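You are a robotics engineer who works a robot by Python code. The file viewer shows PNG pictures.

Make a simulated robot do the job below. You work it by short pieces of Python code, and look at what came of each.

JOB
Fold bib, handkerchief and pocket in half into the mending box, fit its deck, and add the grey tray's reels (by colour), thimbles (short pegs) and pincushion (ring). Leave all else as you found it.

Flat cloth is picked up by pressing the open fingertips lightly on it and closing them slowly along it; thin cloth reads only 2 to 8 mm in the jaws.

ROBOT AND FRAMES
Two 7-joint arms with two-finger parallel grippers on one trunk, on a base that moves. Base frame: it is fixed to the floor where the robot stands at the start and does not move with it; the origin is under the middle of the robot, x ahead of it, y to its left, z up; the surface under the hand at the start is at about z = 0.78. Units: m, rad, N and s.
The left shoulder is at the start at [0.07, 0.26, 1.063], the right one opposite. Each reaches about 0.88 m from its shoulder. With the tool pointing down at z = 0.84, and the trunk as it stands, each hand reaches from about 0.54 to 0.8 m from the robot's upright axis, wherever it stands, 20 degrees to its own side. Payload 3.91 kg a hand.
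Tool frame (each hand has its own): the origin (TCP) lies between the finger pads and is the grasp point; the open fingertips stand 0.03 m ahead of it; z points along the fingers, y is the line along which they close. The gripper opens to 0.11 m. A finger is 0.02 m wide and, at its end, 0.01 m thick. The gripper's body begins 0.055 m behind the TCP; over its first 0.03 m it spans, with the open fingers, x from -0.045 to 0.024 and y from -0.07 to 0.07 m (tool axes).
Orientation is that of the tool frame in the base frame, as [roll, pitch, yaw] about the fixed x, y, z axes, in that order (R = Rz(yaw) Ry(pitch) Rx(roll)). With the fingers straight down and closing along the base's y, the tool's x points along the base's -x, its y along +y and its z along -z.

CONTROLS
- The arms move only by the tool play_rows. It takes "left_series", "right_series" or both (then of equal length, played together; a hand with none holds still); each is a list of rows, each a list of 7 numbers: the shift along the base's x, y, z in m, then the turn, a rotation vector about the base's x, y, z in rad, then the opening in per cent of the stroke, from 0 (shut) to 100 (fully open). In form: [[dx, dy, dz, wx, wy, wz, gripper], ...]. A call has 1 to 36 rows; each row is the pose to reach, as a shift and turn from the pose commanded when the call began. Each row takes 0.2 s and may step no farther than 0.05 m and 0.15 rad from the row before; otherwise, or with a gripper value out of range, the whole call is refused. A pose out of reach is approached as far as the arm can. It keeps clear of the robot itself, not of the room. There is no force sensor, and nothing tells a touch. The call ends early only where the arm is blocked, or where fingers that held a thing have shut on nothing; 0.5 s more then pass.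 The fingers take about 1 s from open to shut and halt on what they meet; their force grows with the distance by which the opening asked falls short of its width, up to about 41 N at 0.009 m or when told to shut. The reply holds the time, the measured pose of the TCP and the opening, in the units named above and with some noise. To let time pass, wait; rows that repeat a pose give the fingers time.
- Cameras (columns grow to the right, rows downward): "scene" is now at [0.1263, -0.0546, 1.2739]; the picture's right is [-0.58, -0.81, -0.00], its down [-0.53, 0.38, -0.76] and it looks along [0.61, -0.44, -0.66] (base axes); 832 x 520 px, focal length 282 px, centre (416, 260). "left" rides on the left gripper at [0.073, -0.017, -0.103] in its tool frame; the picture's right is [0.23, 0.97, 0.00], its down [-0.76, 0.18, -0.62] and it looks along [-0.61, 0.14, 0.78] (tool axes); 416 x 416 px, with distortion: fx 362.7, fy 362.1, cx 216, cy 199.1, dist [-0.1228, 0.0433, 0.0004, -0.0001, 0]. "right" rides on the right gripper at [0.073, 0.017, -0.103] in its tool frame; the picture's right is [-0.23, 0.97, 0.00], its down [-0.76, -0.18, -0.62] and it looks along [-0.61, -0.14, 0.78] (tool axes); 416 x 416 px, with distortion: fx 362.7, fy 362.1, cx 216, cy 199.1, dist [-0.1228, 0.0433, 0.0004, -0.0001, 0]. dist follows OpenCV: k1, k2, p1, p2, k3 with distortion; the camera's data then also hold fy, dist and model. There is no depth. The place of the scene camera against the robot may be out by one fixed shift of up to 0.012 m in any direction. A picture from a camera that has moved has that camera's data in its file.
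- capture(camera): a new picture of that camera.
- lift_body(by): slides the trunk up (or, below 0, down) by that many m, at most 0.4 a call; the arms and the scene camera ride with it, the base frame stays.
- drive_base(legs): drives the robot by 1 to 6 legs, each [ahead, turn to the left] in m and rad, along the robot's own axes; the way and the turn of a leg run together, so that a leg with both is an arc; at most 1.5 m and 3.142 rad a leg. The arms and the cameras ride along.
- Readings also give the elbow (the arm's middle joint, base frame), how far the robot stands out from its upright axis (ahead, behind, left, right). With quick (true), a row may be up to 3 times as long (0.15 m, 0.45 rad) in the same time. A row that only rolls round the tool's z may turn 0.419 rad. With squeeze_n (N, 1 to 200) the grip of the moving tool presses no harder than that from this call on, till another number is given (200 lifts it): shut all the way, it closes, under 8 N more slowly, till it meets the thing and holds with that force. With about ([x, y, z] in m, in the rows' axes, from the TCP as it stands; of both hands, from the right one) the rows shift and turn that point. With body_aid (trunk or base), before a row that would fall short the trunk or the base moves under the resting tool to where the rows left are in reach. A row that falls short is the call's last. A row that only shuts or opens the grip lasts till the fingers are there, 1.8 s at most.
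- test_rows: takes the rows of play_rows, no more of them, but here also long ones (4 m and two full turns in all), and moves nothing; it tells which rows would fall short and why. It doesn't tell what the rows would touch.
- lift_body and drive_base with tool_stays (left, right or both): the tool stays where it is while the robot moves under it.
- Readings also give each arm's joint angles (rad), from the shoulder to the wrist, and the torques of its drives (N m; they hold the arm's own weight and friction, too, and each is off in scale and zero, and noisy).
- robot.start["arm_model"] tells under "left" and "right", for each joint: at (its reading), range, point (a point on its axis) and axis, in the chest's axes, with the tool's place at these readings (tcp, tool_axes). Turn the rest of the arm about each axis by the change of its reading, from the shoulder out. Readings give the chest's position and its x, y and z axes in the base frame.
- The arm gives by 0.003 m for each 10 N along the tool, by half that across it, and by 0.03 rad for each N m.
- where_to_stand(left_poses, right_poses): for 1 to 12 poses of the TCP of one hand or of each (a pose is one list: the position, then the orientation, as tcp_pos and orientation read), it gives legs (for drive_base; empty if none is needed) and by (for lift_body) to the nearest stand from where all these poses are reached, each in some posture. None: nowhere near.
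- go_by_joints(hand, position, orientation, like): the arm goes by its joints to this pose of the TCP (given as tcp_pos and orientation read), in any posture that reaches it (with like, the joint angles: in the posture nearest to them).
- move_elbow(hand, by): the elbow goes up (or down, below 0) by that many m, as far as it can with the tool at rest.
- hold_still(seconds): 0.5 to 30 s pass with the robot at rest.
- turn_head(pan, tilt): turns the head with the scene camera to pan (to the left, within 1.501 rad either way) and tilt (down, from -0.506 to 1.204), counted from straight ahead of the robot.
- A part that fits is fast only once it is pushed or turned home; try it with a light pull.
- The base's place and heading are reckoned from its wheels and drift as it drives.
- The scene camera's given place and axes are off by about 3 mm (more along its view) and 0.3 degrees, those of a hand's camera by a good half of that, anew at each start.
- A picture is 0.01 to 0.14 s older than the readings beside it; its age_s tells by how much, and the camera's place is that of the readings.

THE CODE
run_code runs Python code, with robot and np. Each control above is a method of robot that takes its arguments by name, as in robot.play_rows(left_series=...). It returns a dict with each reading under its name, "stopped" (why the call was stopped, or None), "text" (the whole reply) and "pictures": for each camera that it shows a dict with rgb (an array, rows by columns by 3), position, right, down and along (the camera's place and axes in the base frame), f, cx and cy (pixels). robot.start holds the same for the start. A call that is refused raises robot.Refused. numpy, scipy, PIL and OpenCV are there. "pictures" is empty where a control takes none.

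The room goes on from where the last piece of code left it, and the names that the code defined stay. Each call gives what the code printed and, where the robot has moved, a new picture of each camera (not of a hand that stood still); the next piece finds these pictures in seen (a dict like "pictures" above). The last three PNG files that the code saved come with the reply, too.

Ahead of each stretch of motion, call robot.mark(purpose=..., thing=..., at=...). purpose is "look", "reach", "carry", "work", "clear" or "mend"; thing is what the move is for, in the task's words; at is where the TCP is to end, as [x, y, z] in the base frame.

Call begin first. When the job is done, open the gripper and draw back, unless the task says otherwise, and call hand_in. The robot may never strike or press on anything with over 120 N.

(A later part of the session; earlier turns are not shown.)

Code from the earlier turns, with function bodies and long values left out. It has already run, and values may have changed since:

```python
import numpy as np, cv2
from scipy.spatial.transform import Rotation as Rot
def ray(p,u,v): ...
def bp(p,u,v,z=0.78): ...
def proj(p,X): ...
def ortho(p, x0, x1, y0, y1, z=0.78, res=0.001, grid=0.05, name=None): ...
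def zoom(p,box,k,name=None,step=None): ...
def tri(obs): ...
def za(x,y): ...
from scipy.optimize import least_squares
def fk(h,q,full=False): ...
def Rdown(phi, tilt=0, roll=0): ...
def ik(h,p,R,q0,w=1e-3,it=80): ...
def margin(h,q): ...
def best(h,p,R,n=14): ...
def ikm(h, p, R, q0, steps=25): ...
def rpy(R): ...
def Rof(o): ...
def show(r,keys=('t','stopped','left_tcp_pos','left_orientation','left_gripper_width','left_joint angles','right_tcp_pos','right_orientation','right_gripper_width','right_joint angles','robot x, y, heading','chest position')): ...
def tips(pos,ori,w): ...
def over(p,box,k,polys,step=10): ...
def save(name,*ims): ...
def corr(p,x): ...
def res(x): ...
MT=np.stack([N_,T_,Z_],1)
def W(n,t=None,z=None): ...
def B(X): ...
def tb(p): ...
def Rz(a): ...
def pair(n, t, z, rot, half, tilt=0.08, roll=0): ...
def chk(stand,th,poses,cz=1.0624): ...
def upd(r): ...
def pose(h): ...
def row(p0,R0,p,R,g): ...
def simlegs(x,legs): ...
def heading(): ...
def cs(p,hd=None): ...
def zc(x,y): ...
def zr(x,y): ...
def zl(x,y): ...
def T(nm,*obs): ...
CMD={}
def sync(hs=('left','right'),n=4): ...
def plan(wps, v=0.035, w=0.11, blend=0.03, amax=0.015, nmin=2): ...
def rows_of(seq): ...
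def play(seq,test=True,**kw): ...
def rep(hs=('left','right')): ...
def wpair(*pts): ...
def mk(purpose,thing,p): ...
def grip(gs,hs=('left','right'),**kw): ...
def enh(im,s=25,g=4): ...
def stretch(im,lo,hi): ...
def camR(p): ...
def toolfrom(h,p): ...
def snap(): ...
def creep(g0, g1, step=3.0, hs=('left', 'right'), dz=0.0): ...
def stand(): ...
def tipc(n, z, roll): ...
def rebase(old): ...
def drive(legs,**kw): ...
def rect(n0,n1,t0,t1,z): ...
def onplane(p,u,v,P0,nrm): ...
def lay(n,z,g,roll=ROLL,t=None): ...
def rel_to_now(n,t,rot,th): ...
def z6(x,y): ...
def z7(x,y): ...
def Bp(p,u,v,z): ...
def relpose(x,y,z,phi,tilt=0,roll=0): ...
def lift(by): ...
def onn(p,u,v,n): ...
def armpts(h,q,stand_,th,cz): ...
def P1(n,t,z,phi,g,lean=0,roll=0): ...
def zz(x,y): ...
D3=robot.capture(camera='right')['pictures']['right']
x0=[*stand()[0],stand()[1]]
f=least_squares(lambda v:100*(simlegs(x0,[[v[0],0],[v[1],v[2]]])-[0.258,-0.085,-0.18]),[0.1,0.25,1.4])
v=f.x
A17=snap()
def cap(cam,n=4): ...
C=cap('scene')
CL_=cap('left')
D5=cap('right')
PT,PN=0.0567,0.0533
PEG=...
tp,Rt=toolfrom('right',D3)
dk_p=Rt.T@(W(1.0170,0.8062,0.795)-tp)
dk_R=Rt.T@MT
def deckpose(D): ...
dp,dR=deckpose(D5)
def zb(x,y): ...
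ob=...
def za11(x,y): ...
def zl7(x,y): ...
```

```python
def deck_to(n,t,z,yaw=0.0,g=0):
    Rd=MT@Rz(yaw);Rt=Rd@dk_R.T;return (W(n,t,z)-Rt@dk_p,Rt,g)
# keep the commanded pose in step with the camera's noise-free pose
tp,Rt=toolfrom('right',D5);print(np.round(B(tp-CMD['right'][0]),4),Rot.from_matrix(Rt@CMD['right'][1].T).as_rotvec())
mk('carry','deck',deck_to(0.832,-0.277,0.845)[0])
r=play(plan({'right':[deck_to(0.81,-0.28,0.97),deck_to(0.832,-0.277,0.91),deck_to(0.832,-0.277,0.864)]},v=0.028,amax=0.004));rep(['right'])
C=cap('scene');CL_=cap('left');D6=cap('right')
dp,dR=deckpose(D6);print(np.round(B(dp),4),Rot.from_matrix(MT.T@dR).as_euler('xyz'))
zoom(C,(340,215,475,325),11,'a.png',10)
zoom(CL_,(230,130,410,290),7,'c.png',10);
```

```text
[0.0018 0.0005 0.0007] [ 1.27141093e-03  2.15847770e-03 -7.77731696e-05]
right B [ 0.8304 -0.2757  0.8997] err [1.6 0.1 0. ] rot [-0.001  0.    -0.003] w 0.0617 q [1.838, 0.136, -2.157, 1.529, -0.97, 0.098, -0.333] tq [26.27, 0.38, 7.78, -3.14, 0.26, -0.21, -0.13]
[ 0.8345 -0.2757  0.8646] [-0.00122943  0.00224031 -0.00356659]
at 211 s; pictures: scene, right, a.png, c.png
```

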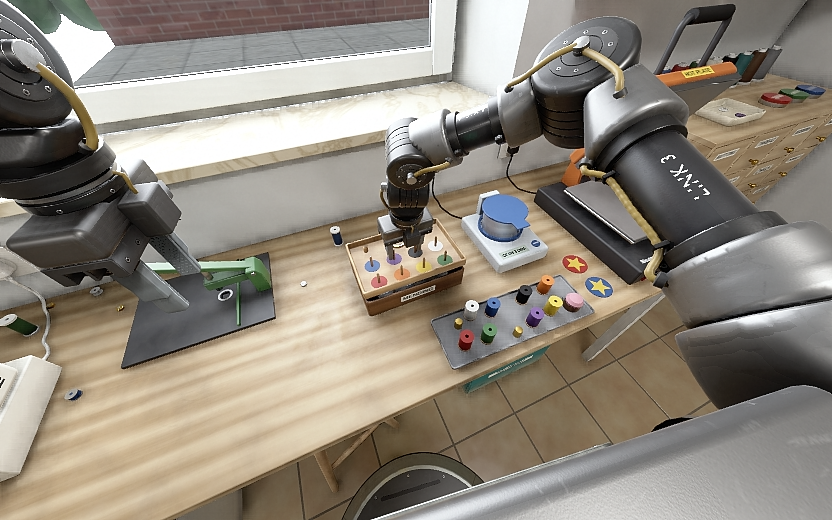

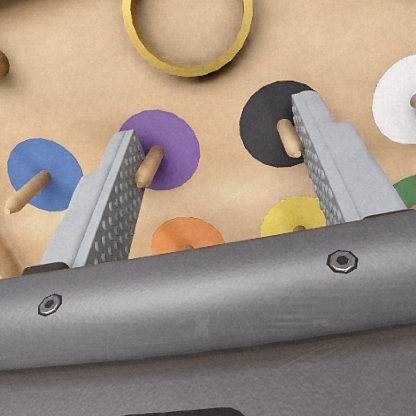

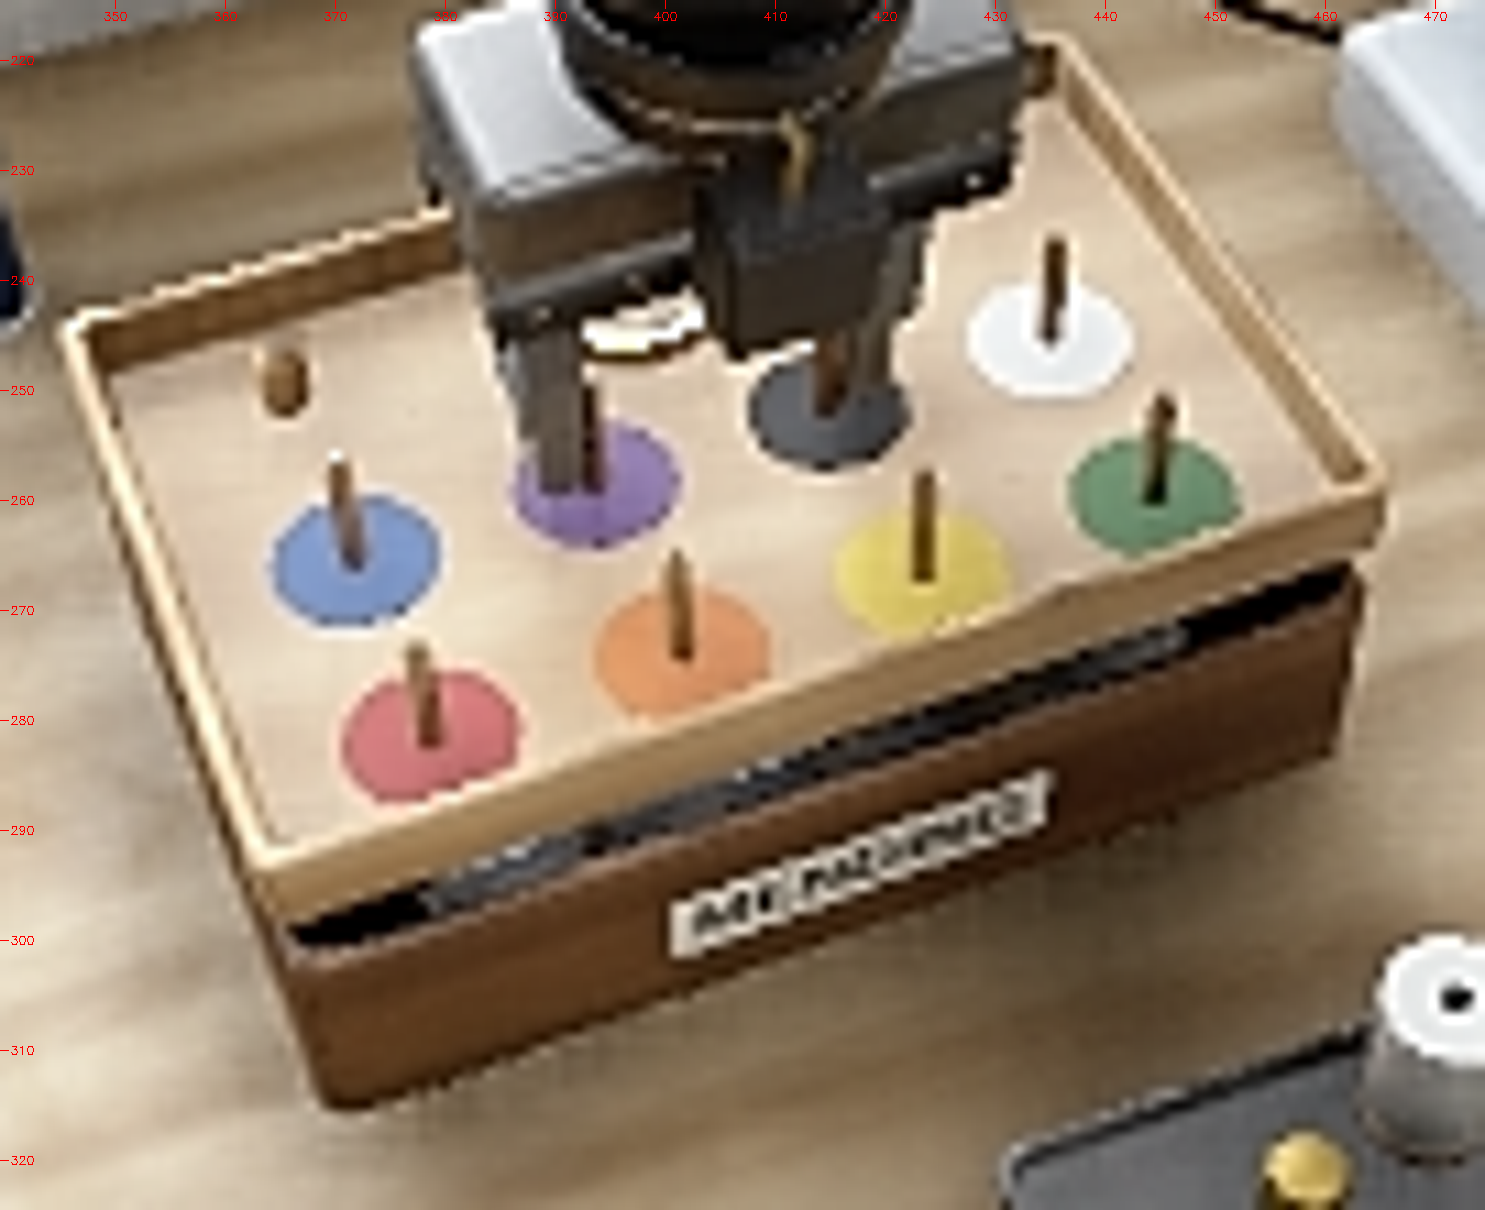

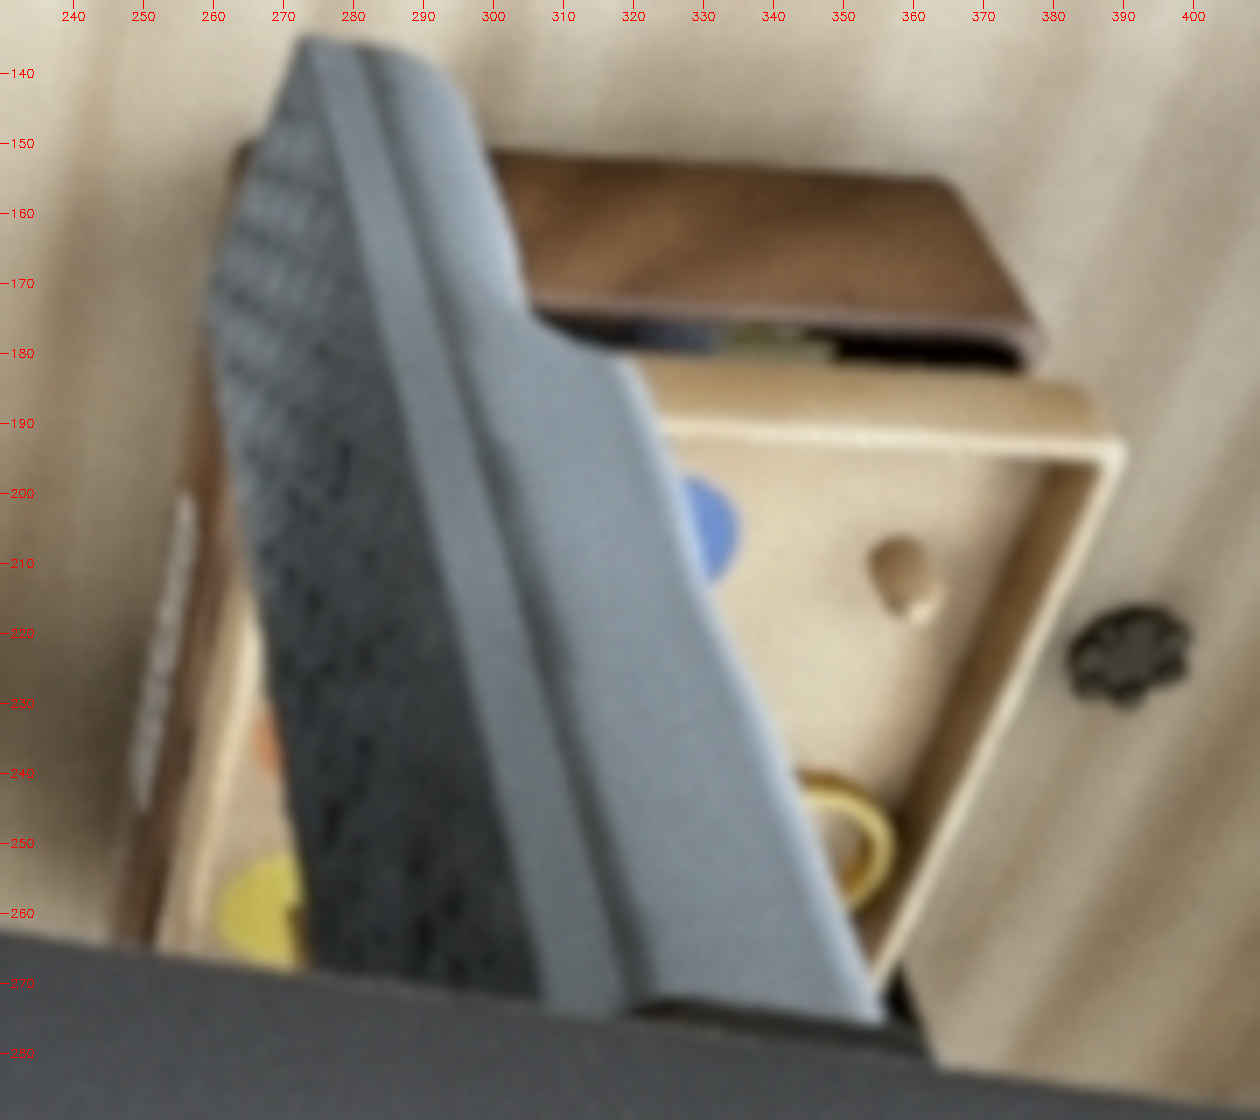

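```python
def zd(x,y): return (340+x/11-0.5,215+y/11-0.5)
def Bq(p,uv,z): return np.round(B(bp(p,*uv,z)),4)[:2]
T('deck FL',(C,*zd(74,326)),(CL_,*zl7(1117,450)))
for zb_ in(0.837,0.84):
  zt=0.8806
  print(zb_,'scene NL',Bq(C,zd(266,860),zt)-Bq(C,za11(296,750),zb_),'NR',Bq(C,zd(1376,484),zt)-Bq(C,za11(1352,368),zb_),'FL',Bq(C,zd(74,326),zt)-Bq(C,za11(108,228),zb_),
   'leftcam FL',Bq(CL_,zl7(1117,450),zt)-Bq(CL_,zl7(1038,330),zb_),'near',Bq(CL_,zl7(197,945),zt)[0]-Bq(CL_,zl7(158,945),zb_)[0])
print([Bq(C,zd(*a),0.8806) for a in((266,860),(1376,484),(74,326),(1058,42))])
print('box bottom edge',Bq(CL_,zl7(950,180),0.78),Bq(CL_,zl7(500,150),0.78),Bq(CL_,zl7(240,145),0.78),Bq(C,za11(340,890),0.78),Bq(C,za11(1330,535),0.78),Bq(C,za11(800,730),0.78))
```

```text
deck FL [ 0.9173 -0.1559  0.8734] [[-0.0, 0.6], [0.8, 0.9]]
0.837 scene NL [-0.0028  0.001 ] NR [-0.0062  0.0039] FL [-0.0026  0.0006] leftcam FL [-0.0008  0.0028] near -0.0010999999999999899
0.84 scene NL [-0.0008  0.0008] NR [-0.0042  0.0023] FL [0.0003 0.0004] leftcam FL [0.001  0.0008] near -0.00039999999999995595
[array([ 0.7549, -0.153 ]), array([ 0.7527, -0.3992]), array([ 0.9119, -0.1559]), array([ 0.9101, -0.4015])]
box bottom edge [ 0.9117 -0.1514] [ 0.8088 -0.1513] [ 0.752 -0.154] [ 0.7574 -0.1561] [ 0.7541 -0.4024] [ 0.7547 -0.2645]
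at 211 s; pictures: none, as the robot has not moved
```

```python
mk('work','deck',deck_to(0.8325,-0.278,0.844,0.005)[0])
r=play(plan({'right':[deck_to(0.8325,-0.278,0.858,0.005),deck_to(0.8325,-0.278,0.8435,0.005)]},v=0.004,amax=0.003,blend=0.002));rep(['right'])
C=cap('scene');CL_=cap('left');D7=cap('right')
dp,dR=deckpose(D7);print(np.round(B(dp),4),Rot.from_matrix(MT.T@dR).as_euler('xyz'))
zoom(C,(340,215,475,325),11,'a.png',10)
zoom(CL_,(230,130,410,290),7,'c.png',10);
```

```text
right B [ 0.8305 -0.2765  0.8821] err [1.2 0.3 2.9] rot [ 0.001 -0.     0.002] w 0.0617 q [1.801, 0.134, -2.168, 1.51, -0.951, 0.075, -0.356] tq [23.1, 0.57, 6.29, -1.83, 0.43, -0.2, -0.06]
[ 0.8346 -0.2765  0.847 ] [0.00072414 0.00174158 0.00567404]
at 212 s; pictures: scene, right, a.png, c.png
```

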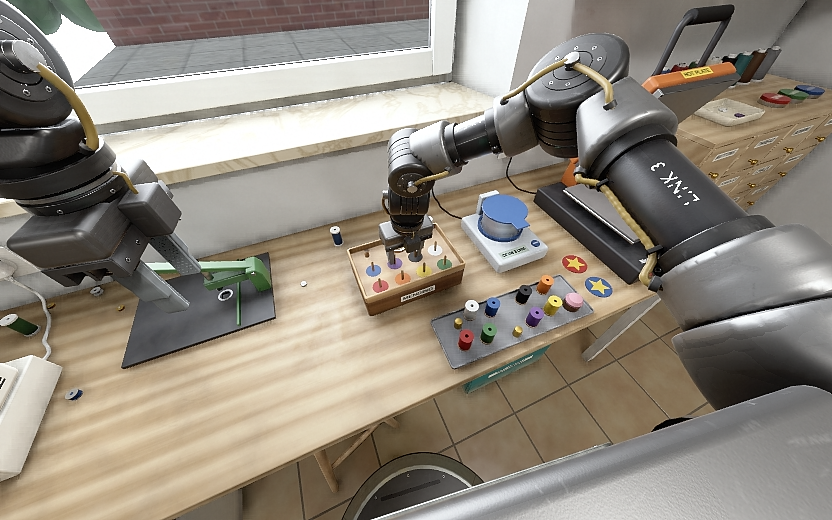

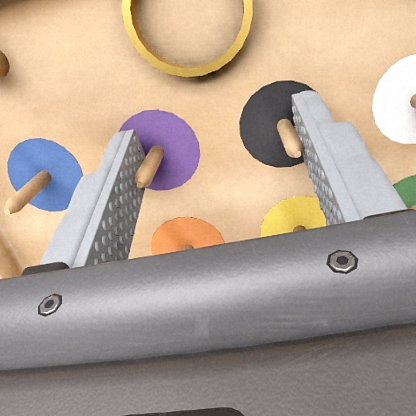

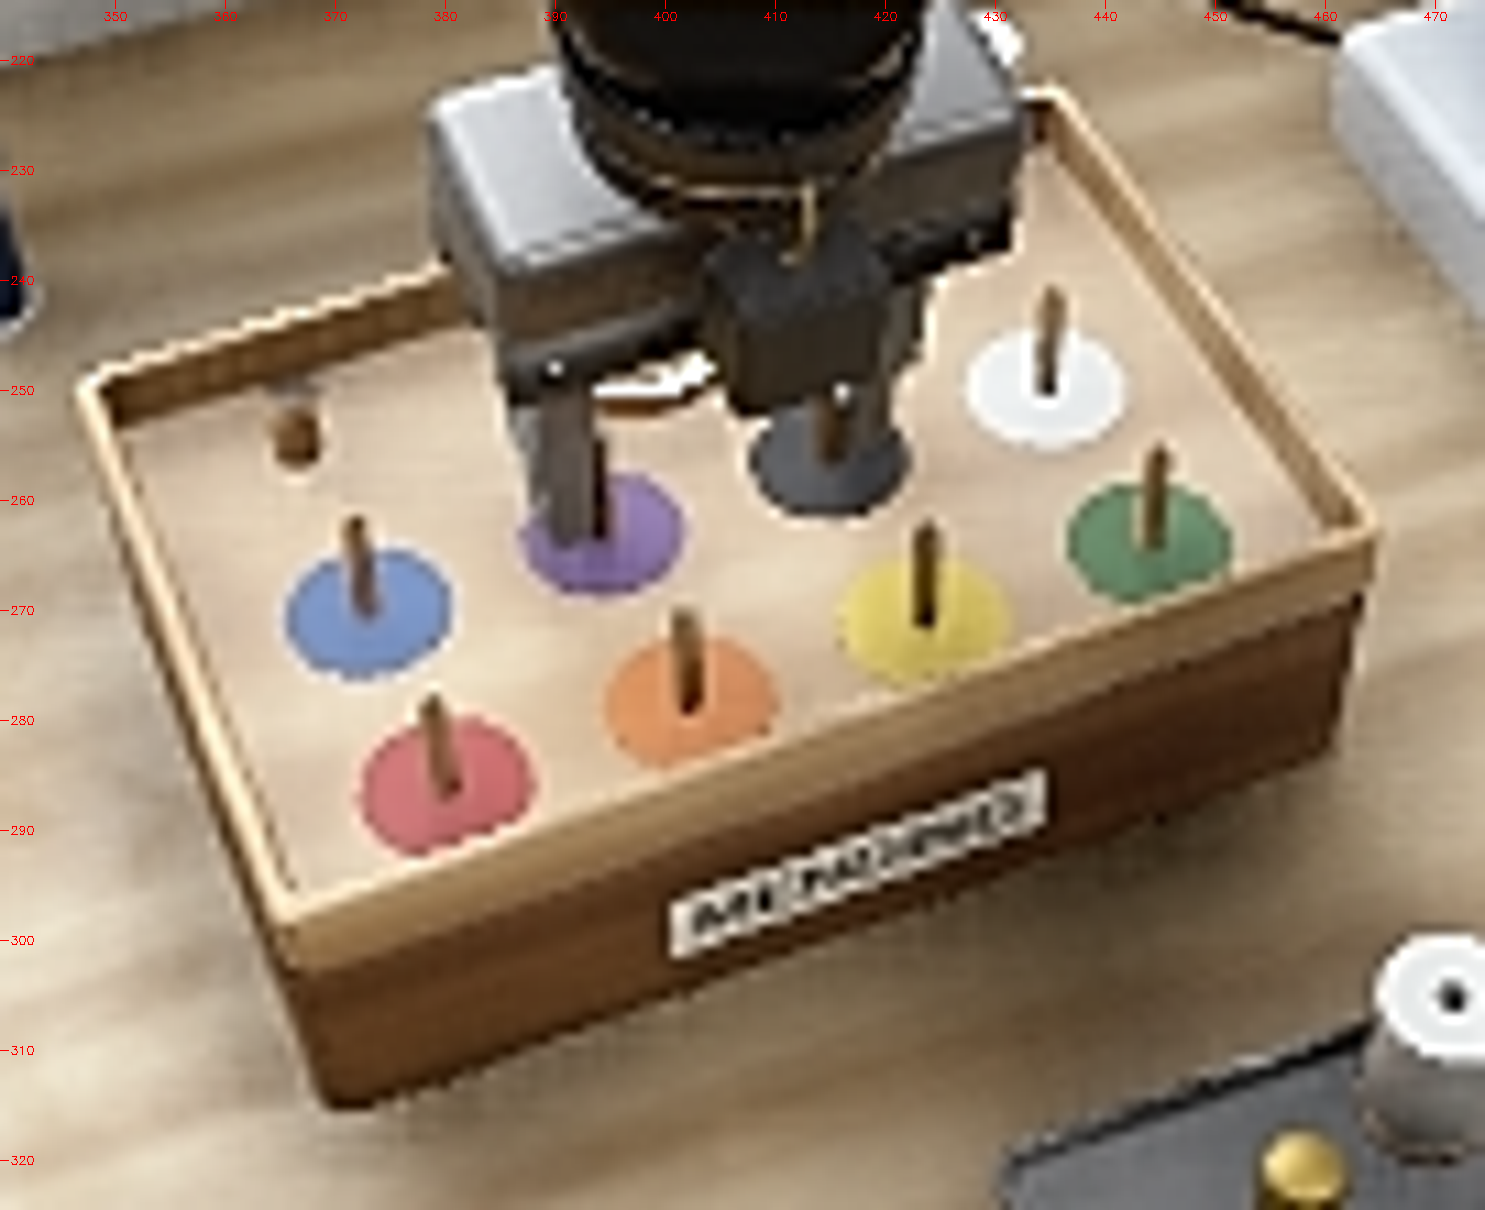

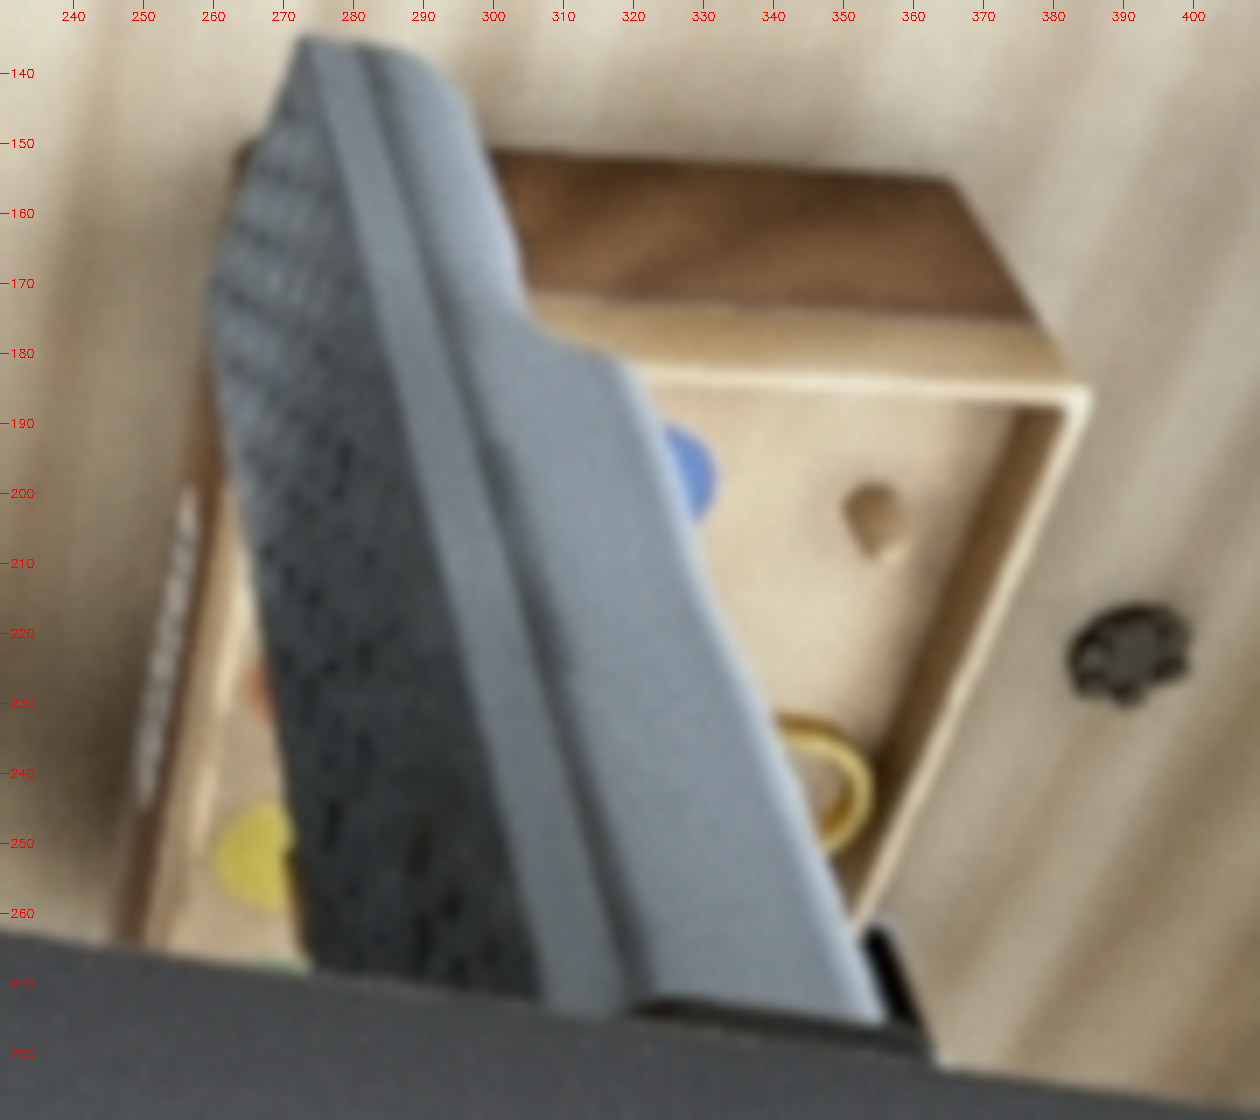

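```python
p0,R0_=CMD['right']
mk('clear','deck',W(0.83,-0.277,0.985))
r=play({'right':[(p0+[0,0,0.002],R0_,0)]},test=False)
r=grip([72],['right'])
r=play(plan({'right':[(p0+[0,0,0.045],R0_,72),P1(0.83,-0.277,0.975,0,72)]},v=0.025,amax=0.006,blend=0.015));rep(['right'])
E1=cap('right');C=cap('scene')
ortho(tb(E1),0.70,0.90,-0.43,-0.13,z=0.847,res=0.00025,grid=0.02,name='b.png')
zoom(C,(340,200,475,325),10,'a.png',10);
```

```text
right B [ 0.8311 -0.2764  0.9751] err [1.1 0.6 0.1] rot [-0.001 -0.002 -0.   ] w 0.0788 q [1.946, 0.077, -2.133, 1.335, -1.134, 0.482, -0.478] tq [25.91, 1.79, 6.44, -3.31, -0.02, -0.08, -0.06]
at 215 s; pictures: scene, right, b.png, a.png
```

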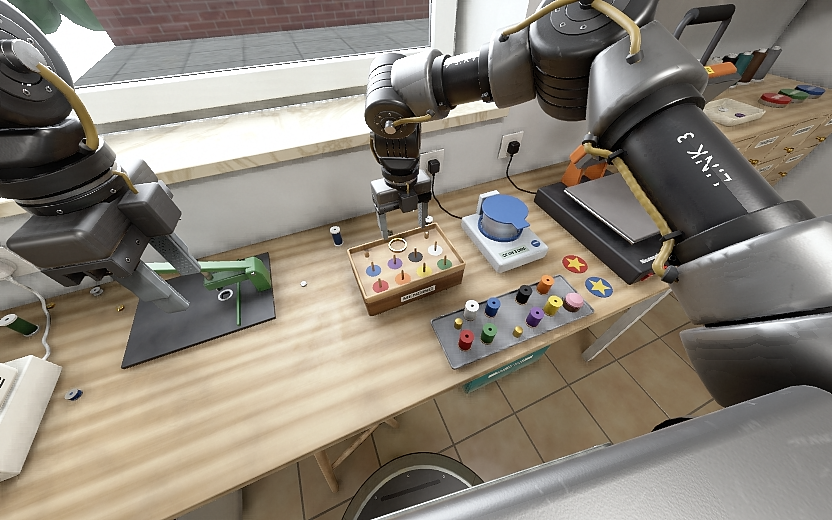

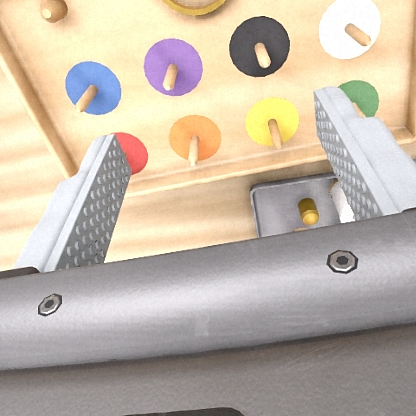

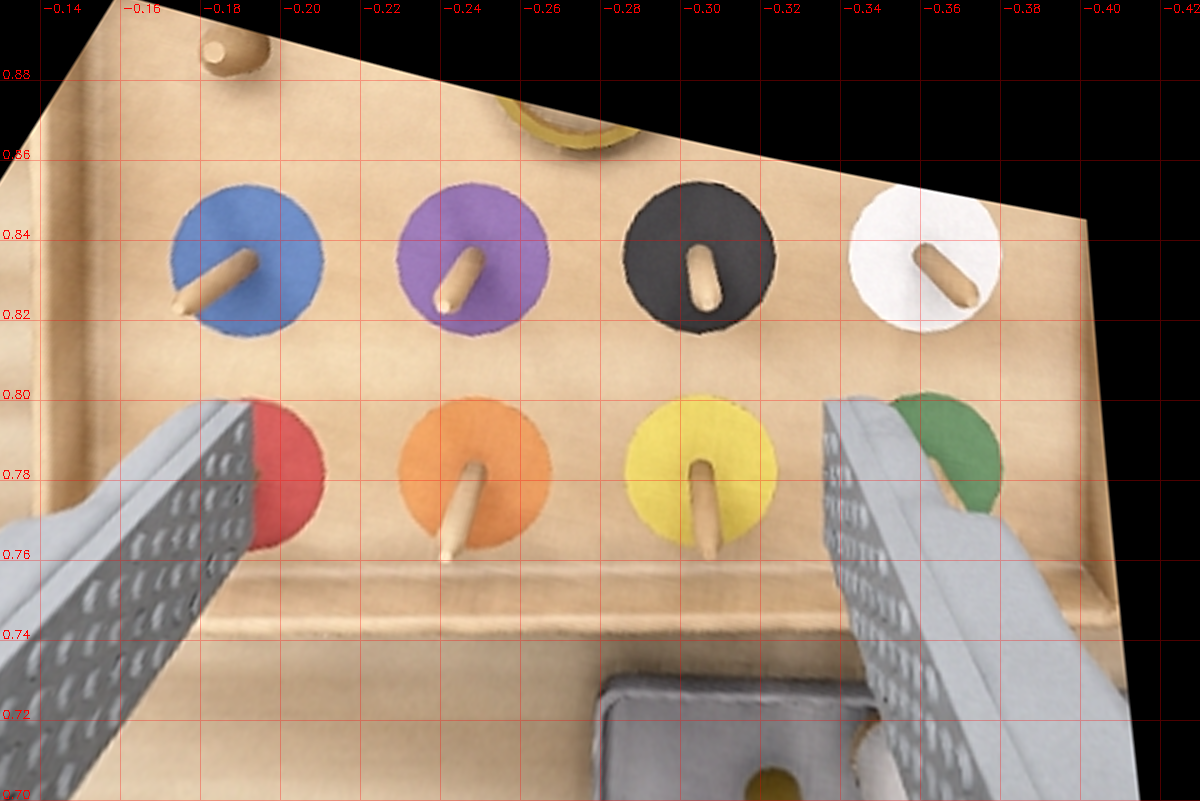

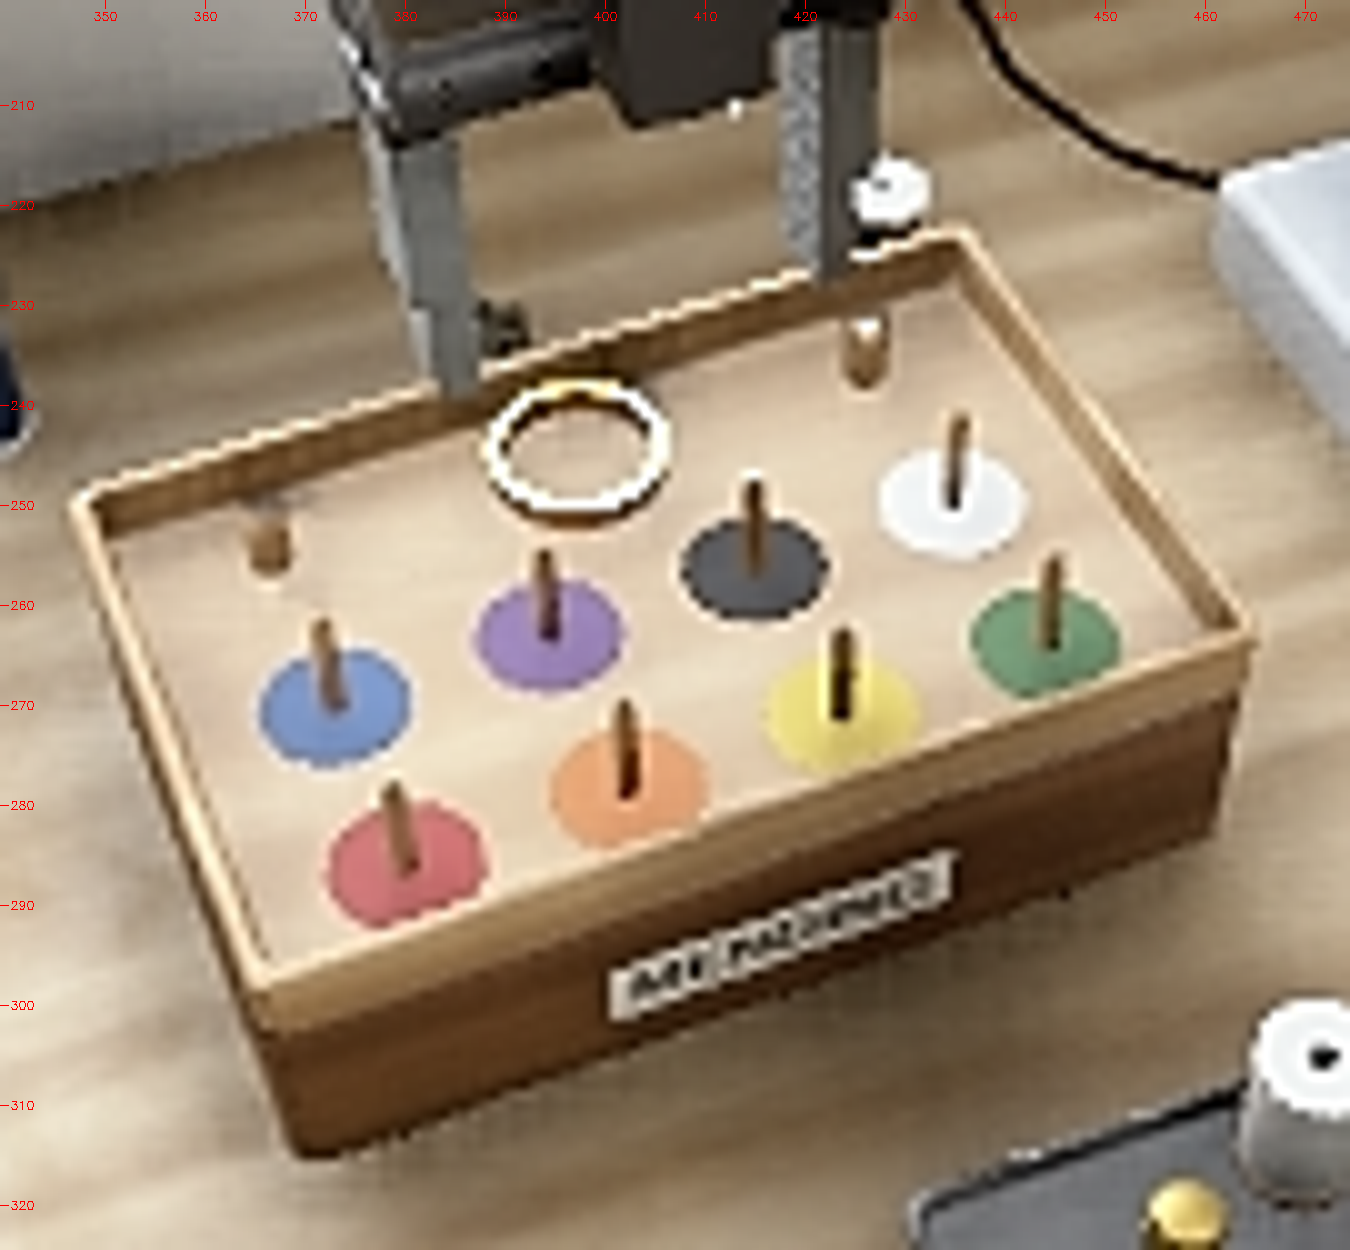

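```python
from scipy.ndimage import map_coordinates,gaussian_filter1d
def circ(p,n,t,z,r,win=0.003,ang=None,fixr=False,dbg=None,na=90):
    img=p['rgb'].astype(np.float32);c=np.array([n,t,r],float)
    A=np.linspace(0,2*np.pi,na,endpoint=False) if ang is None else np.radians(ang)
    for w in(win,win*0.6,win*0.4):
        rr=np.linspace(-w,w,41)
        P_=np.stack([c[0]+np.outer(np.cos(A),c[2]+rr),c[1]+np.outer(np.sin(A),c[2]+rr),np.full((len(A),41),z)],-1)
        uv=proj(p,W(P_));ok=((uv[...,0]>1)&(uv[...,0]<img.shape[1]-2)&(uv[...,1]>1)&(uv[...,1]<img.shape[0]-2)).all(1)
        v=np.stack([map_coordinates(img[...,k],[uv[...,1],uv[...,0]],order=3,mode='nearest') for k in range(3)],-1)
        g=np.linalg.norm(gaussian_filter1d(v,0.00025/(2*w/40),axis=1,order=1,mode='nearest'),axis=-1)
        i=g[:,2:-2].argmax(1)+2;gm=g[np.arange(len(A)),i];ok&=(i>2)&(i<38)&(gm>0.25*np.median(gm[ok]))
        pts=P_[np.arange(len(A)),i][ok][:,:2]
        f=least_squares(lambda x:(np.hypot(pts[:,0]-x[0],pts[:,1]-x[1])-(r if fixr else x[2]))*1000,c,loss='cauchy',f_scale=0.2,x_scale=0.001);c=f.x.copy()
        if fixr:c[2]=r
    inl=(np.abs(f.fun)<0.35).sum()
    if dbg is not None:
        res=0.00012;h=r+0.008;im=ortho(tb(p),c[0]-h,c[0]+h,c[1]-h,c[1]+h,z=z,res=res,grid=0)
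        for q in pts: cv2.circle(im,(int((c[1]+h-q[1])/res),int((c[0]+h-q[0])/res)),1,(0,255,255),-1)
        cv2.circle(im,(int(h/res),int(h/res)),int(c[2]/res),(255,0,255),1);dbg.append(im)
    return c,int(inl)
def fitdeck(p,guess,z=0.847,keys=None):
    obs={}
    for k in keys or PEG:
        a=np.array(guess[:2])+(Rz(guess[2])@[*PEG[k],0])[:2]
        try: c,inl=circ(p,a[0],a[1],z,0.019)
        except Exception as e: continue
        print('  ',k,np.round(c,4),inl)
        if inl>=45: obs[k]=c[:2]
    f=least_squares(lambda x:np.concatenate([1000*(x[:2]+(Rz(x[2])@[PEG[k][0]*x[3],PEG[k][1]*x[3],0])[:2]-obs[k]) for k in obs]),[*guess,1],x_scale=0.01)
    print('deck',np.round(f.x,4),'res',np.round(np.abs(f.fun).max(),2));return f.x
DK=fitdeck(E1,[0.8355,-0.2765,0.008])
mk('reach','red reel',W(0.603,-0.327,0.84))
r=play(plan({'right':[P1(0.70,-0.32,0.97,0,45),P1(0.625,-0.345,0.93,0,42)]},v=0.035,amax=0.01));rep(['right'])
E2=cap('right');C=cap('scene')
ortho(tb(E2),0.53,0.70,-0.50,-0.24,z=0.828,res=0.0002,grid=0.02,name='b.png')
ortho(tb(C),0.53,0.70,-0.67,-0.27,z=0.828,res=0.0003,grid=0.02,name='a.png');
```

```text
blue [ 0.8348 -0.1916  0.019 ] 85
   purple [ 0.8353 -0.2482  0.019 ] 89
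   black [ 0.8358 -0.3047  0.019 ] 89
   white [ 0.8362 -0.3612  0.019 ] 70
   red [ 0.7814 -0.1925  0.0188] 51
   orange [ 0.7819 -0.2487  0.0191] 83
   yellow [ 0.7823 -0.3051  0.0189] 76
   green [ 0.7829 -0.3615  0.019 ] 48
deck [ 0.8354 -0.2765  0.0087  0.9964] res 0.28
right B [ 0.626  -0.3446  0.9298] err [ 1.   0.4 -0.2] rot [ 0.003 -0.003  0.   ] w 0.0469 q [1.962, 0.475, -2.093, 2.281, -1.091, 0.052, -0.009] tq [19.39, -0.49, 6.72, -1.04, -0.04, -0.08, -0.04]
at 218 s; pictures: scene, right, b.png, a.png
```

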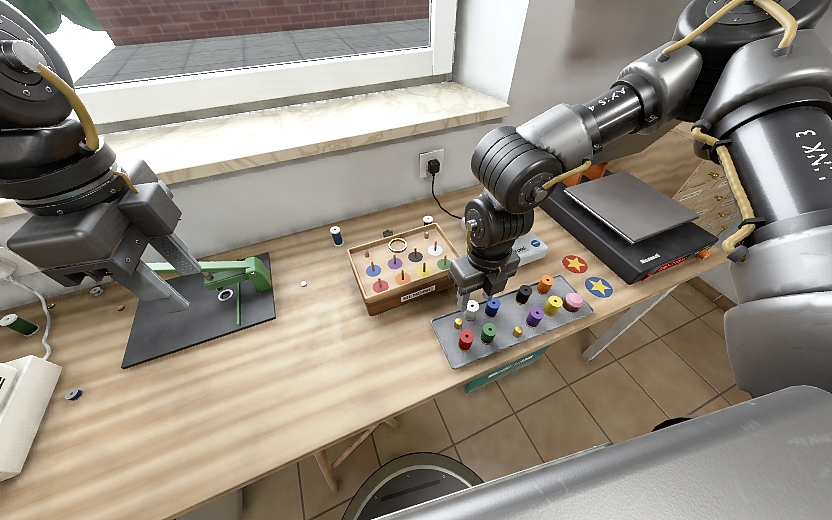

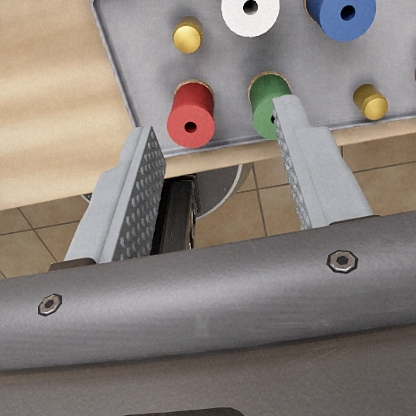

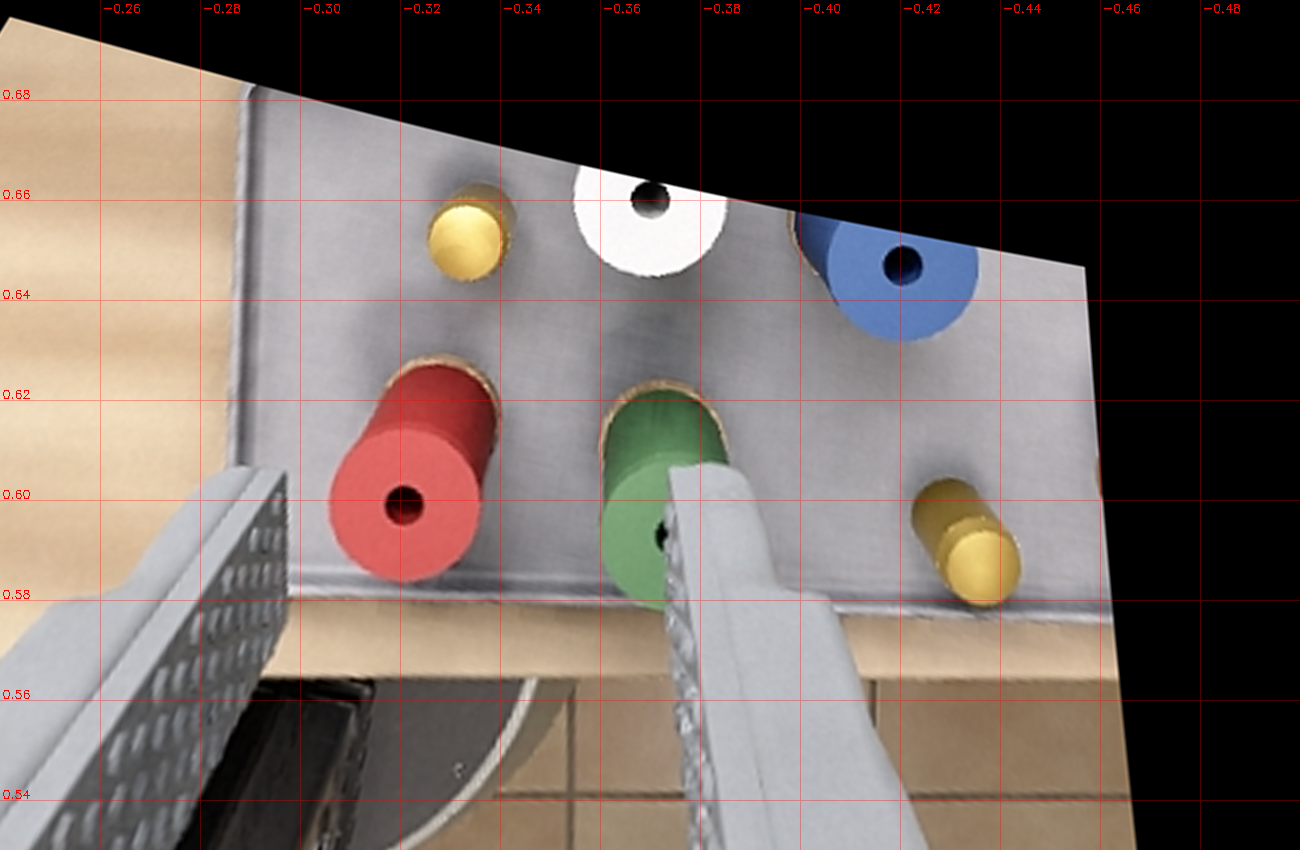

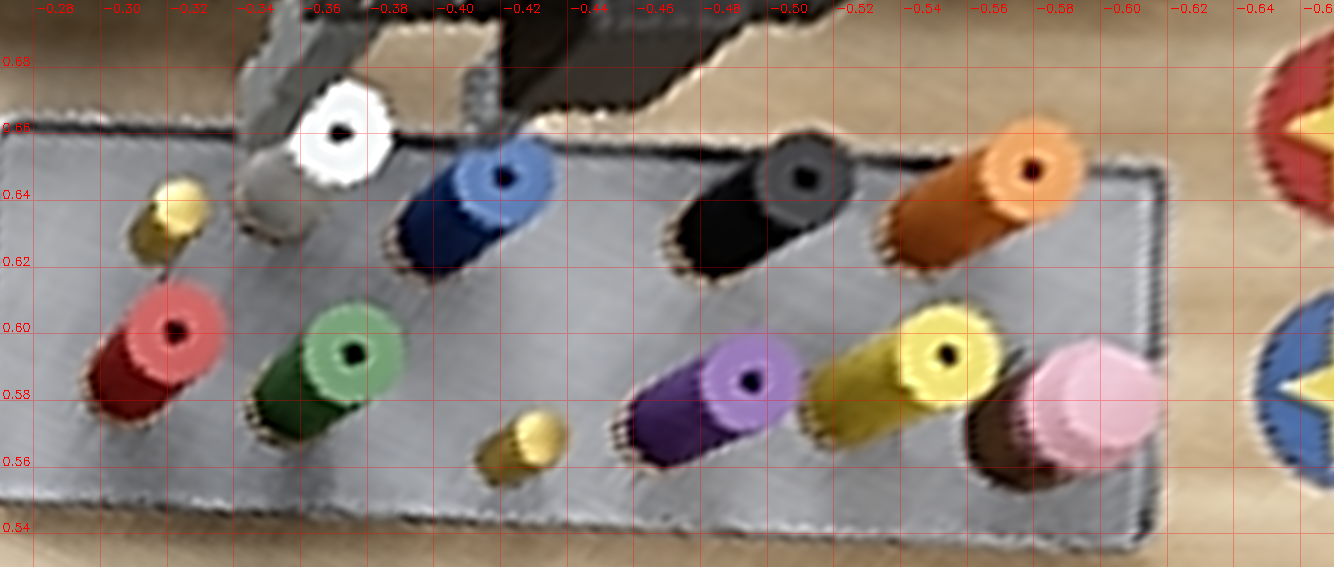

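```python
def holes(p,n,t,z,dbg=None,r=0.015):
    c,i=circ(p,n,t,z,0.004,win=0.0025,dbg=dbg,na=48);return c,i
dbg=[]
print(holes(E2,0.599,-0.3207,0.828,dbg),circ(E2,0.599,-0.3207,0.828,0.015,dbg=dbg))
def oz(p,n,t,z): return tuple(proj(p,W(n,t,z)))
T('thA top',(E2,*oz(E2,0.6515,-0.333,0.828)),(C,*oz(C,0.637,-0.3237+0.0015,0.828)))
T('thB top',(E2,*oz(E2,0.5865,-0.4365,0.828)),(C,*oz(C,0.5685,-0.432+0.0015,0.828)))
REEL=dict(red=(0.599,-0.3207),green=(0.593,-0.3747),white=(0.660,-0.370),blue=(0.647,-0.4205),black=(0.646,-0.511),orange=(0.649,-0.579),purple=(0.5855,-0.494),yellow=(0.5933,-0.5535))
OFF=np.zeros(3)
def setoff(D):
    global OFF
    tp,Rt=toolfrom('right',D);OFF=B(tp-CMD['right'][0]);return Rot.from_matrix(Rt@CMD['right'][1].T).as_rotvec()
def Q(n,t,z,g,phi=0): return P1(n-OFF[0],t-OFF[1],z-OFF[2],phi,g)
print(setoff(E2),OFF)
n,t=REEL['red'];ZG=0.837
mk('reach','red reel',W(n,t,ZG))
r=play(plan({'right':[Q(n,t+0.001,0.878,39),Q(n,t+0.001,ZG,39)]},v=0.02,amax=0.006,blend=0.012))
E3=cap('right',2)
r=grip([0],['right'],squeeze_n=15);rep(['right'])
E4=cap('right',2)
print(holes(E3,n,t,0.828,dbg),holes(E4,n,t,0.828,dbg),np.round(B(toolfrom('right',E4)[0]),4))
save('a.png',*dbg);zoom(E4,(60,0,360,260),4,'b.png');
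```

```text
(array([ 0.59895373, -0.3207665 ,  0.00388055]), 48) (array([ 0.59902781, -0.32080748,  0.01516153]), 85)
thA top [ 0.6465 -0.3302  0.8065] [[0.2, 0.1], [-0.0, 0.0]]
thB top [ 0.5752 -0.4436  0.8066] [[-1.0, -0.2], [0.3, -0.1]]
[ 3.17899377e-03 -4.40721024e-04 -9.56477201e-05] [0.00176608 0.00143768 0.00028539]
right B [ 0.5986 -0.3207  0.8365] err [ 1.4  0.4 -0.2] rot [-0.     0.004  0.   ] w 0.0281 q [1.724, 0.368, -2.166, 2.26, -1.054, -0.211, 0.052] tq [19.81, -0.49, 6.38, 0.42, -0.02, -0.07, -0.09]
(array([ 0.59866572, -0.32103912,  0.00399694]), 48) (array([ 0.59850214, -0.32081484,  0.00401327]), 47) [ 0.5993 -0.3197  0.8369]
at 222 s; pictures: scene, right, a.png, b.png
```

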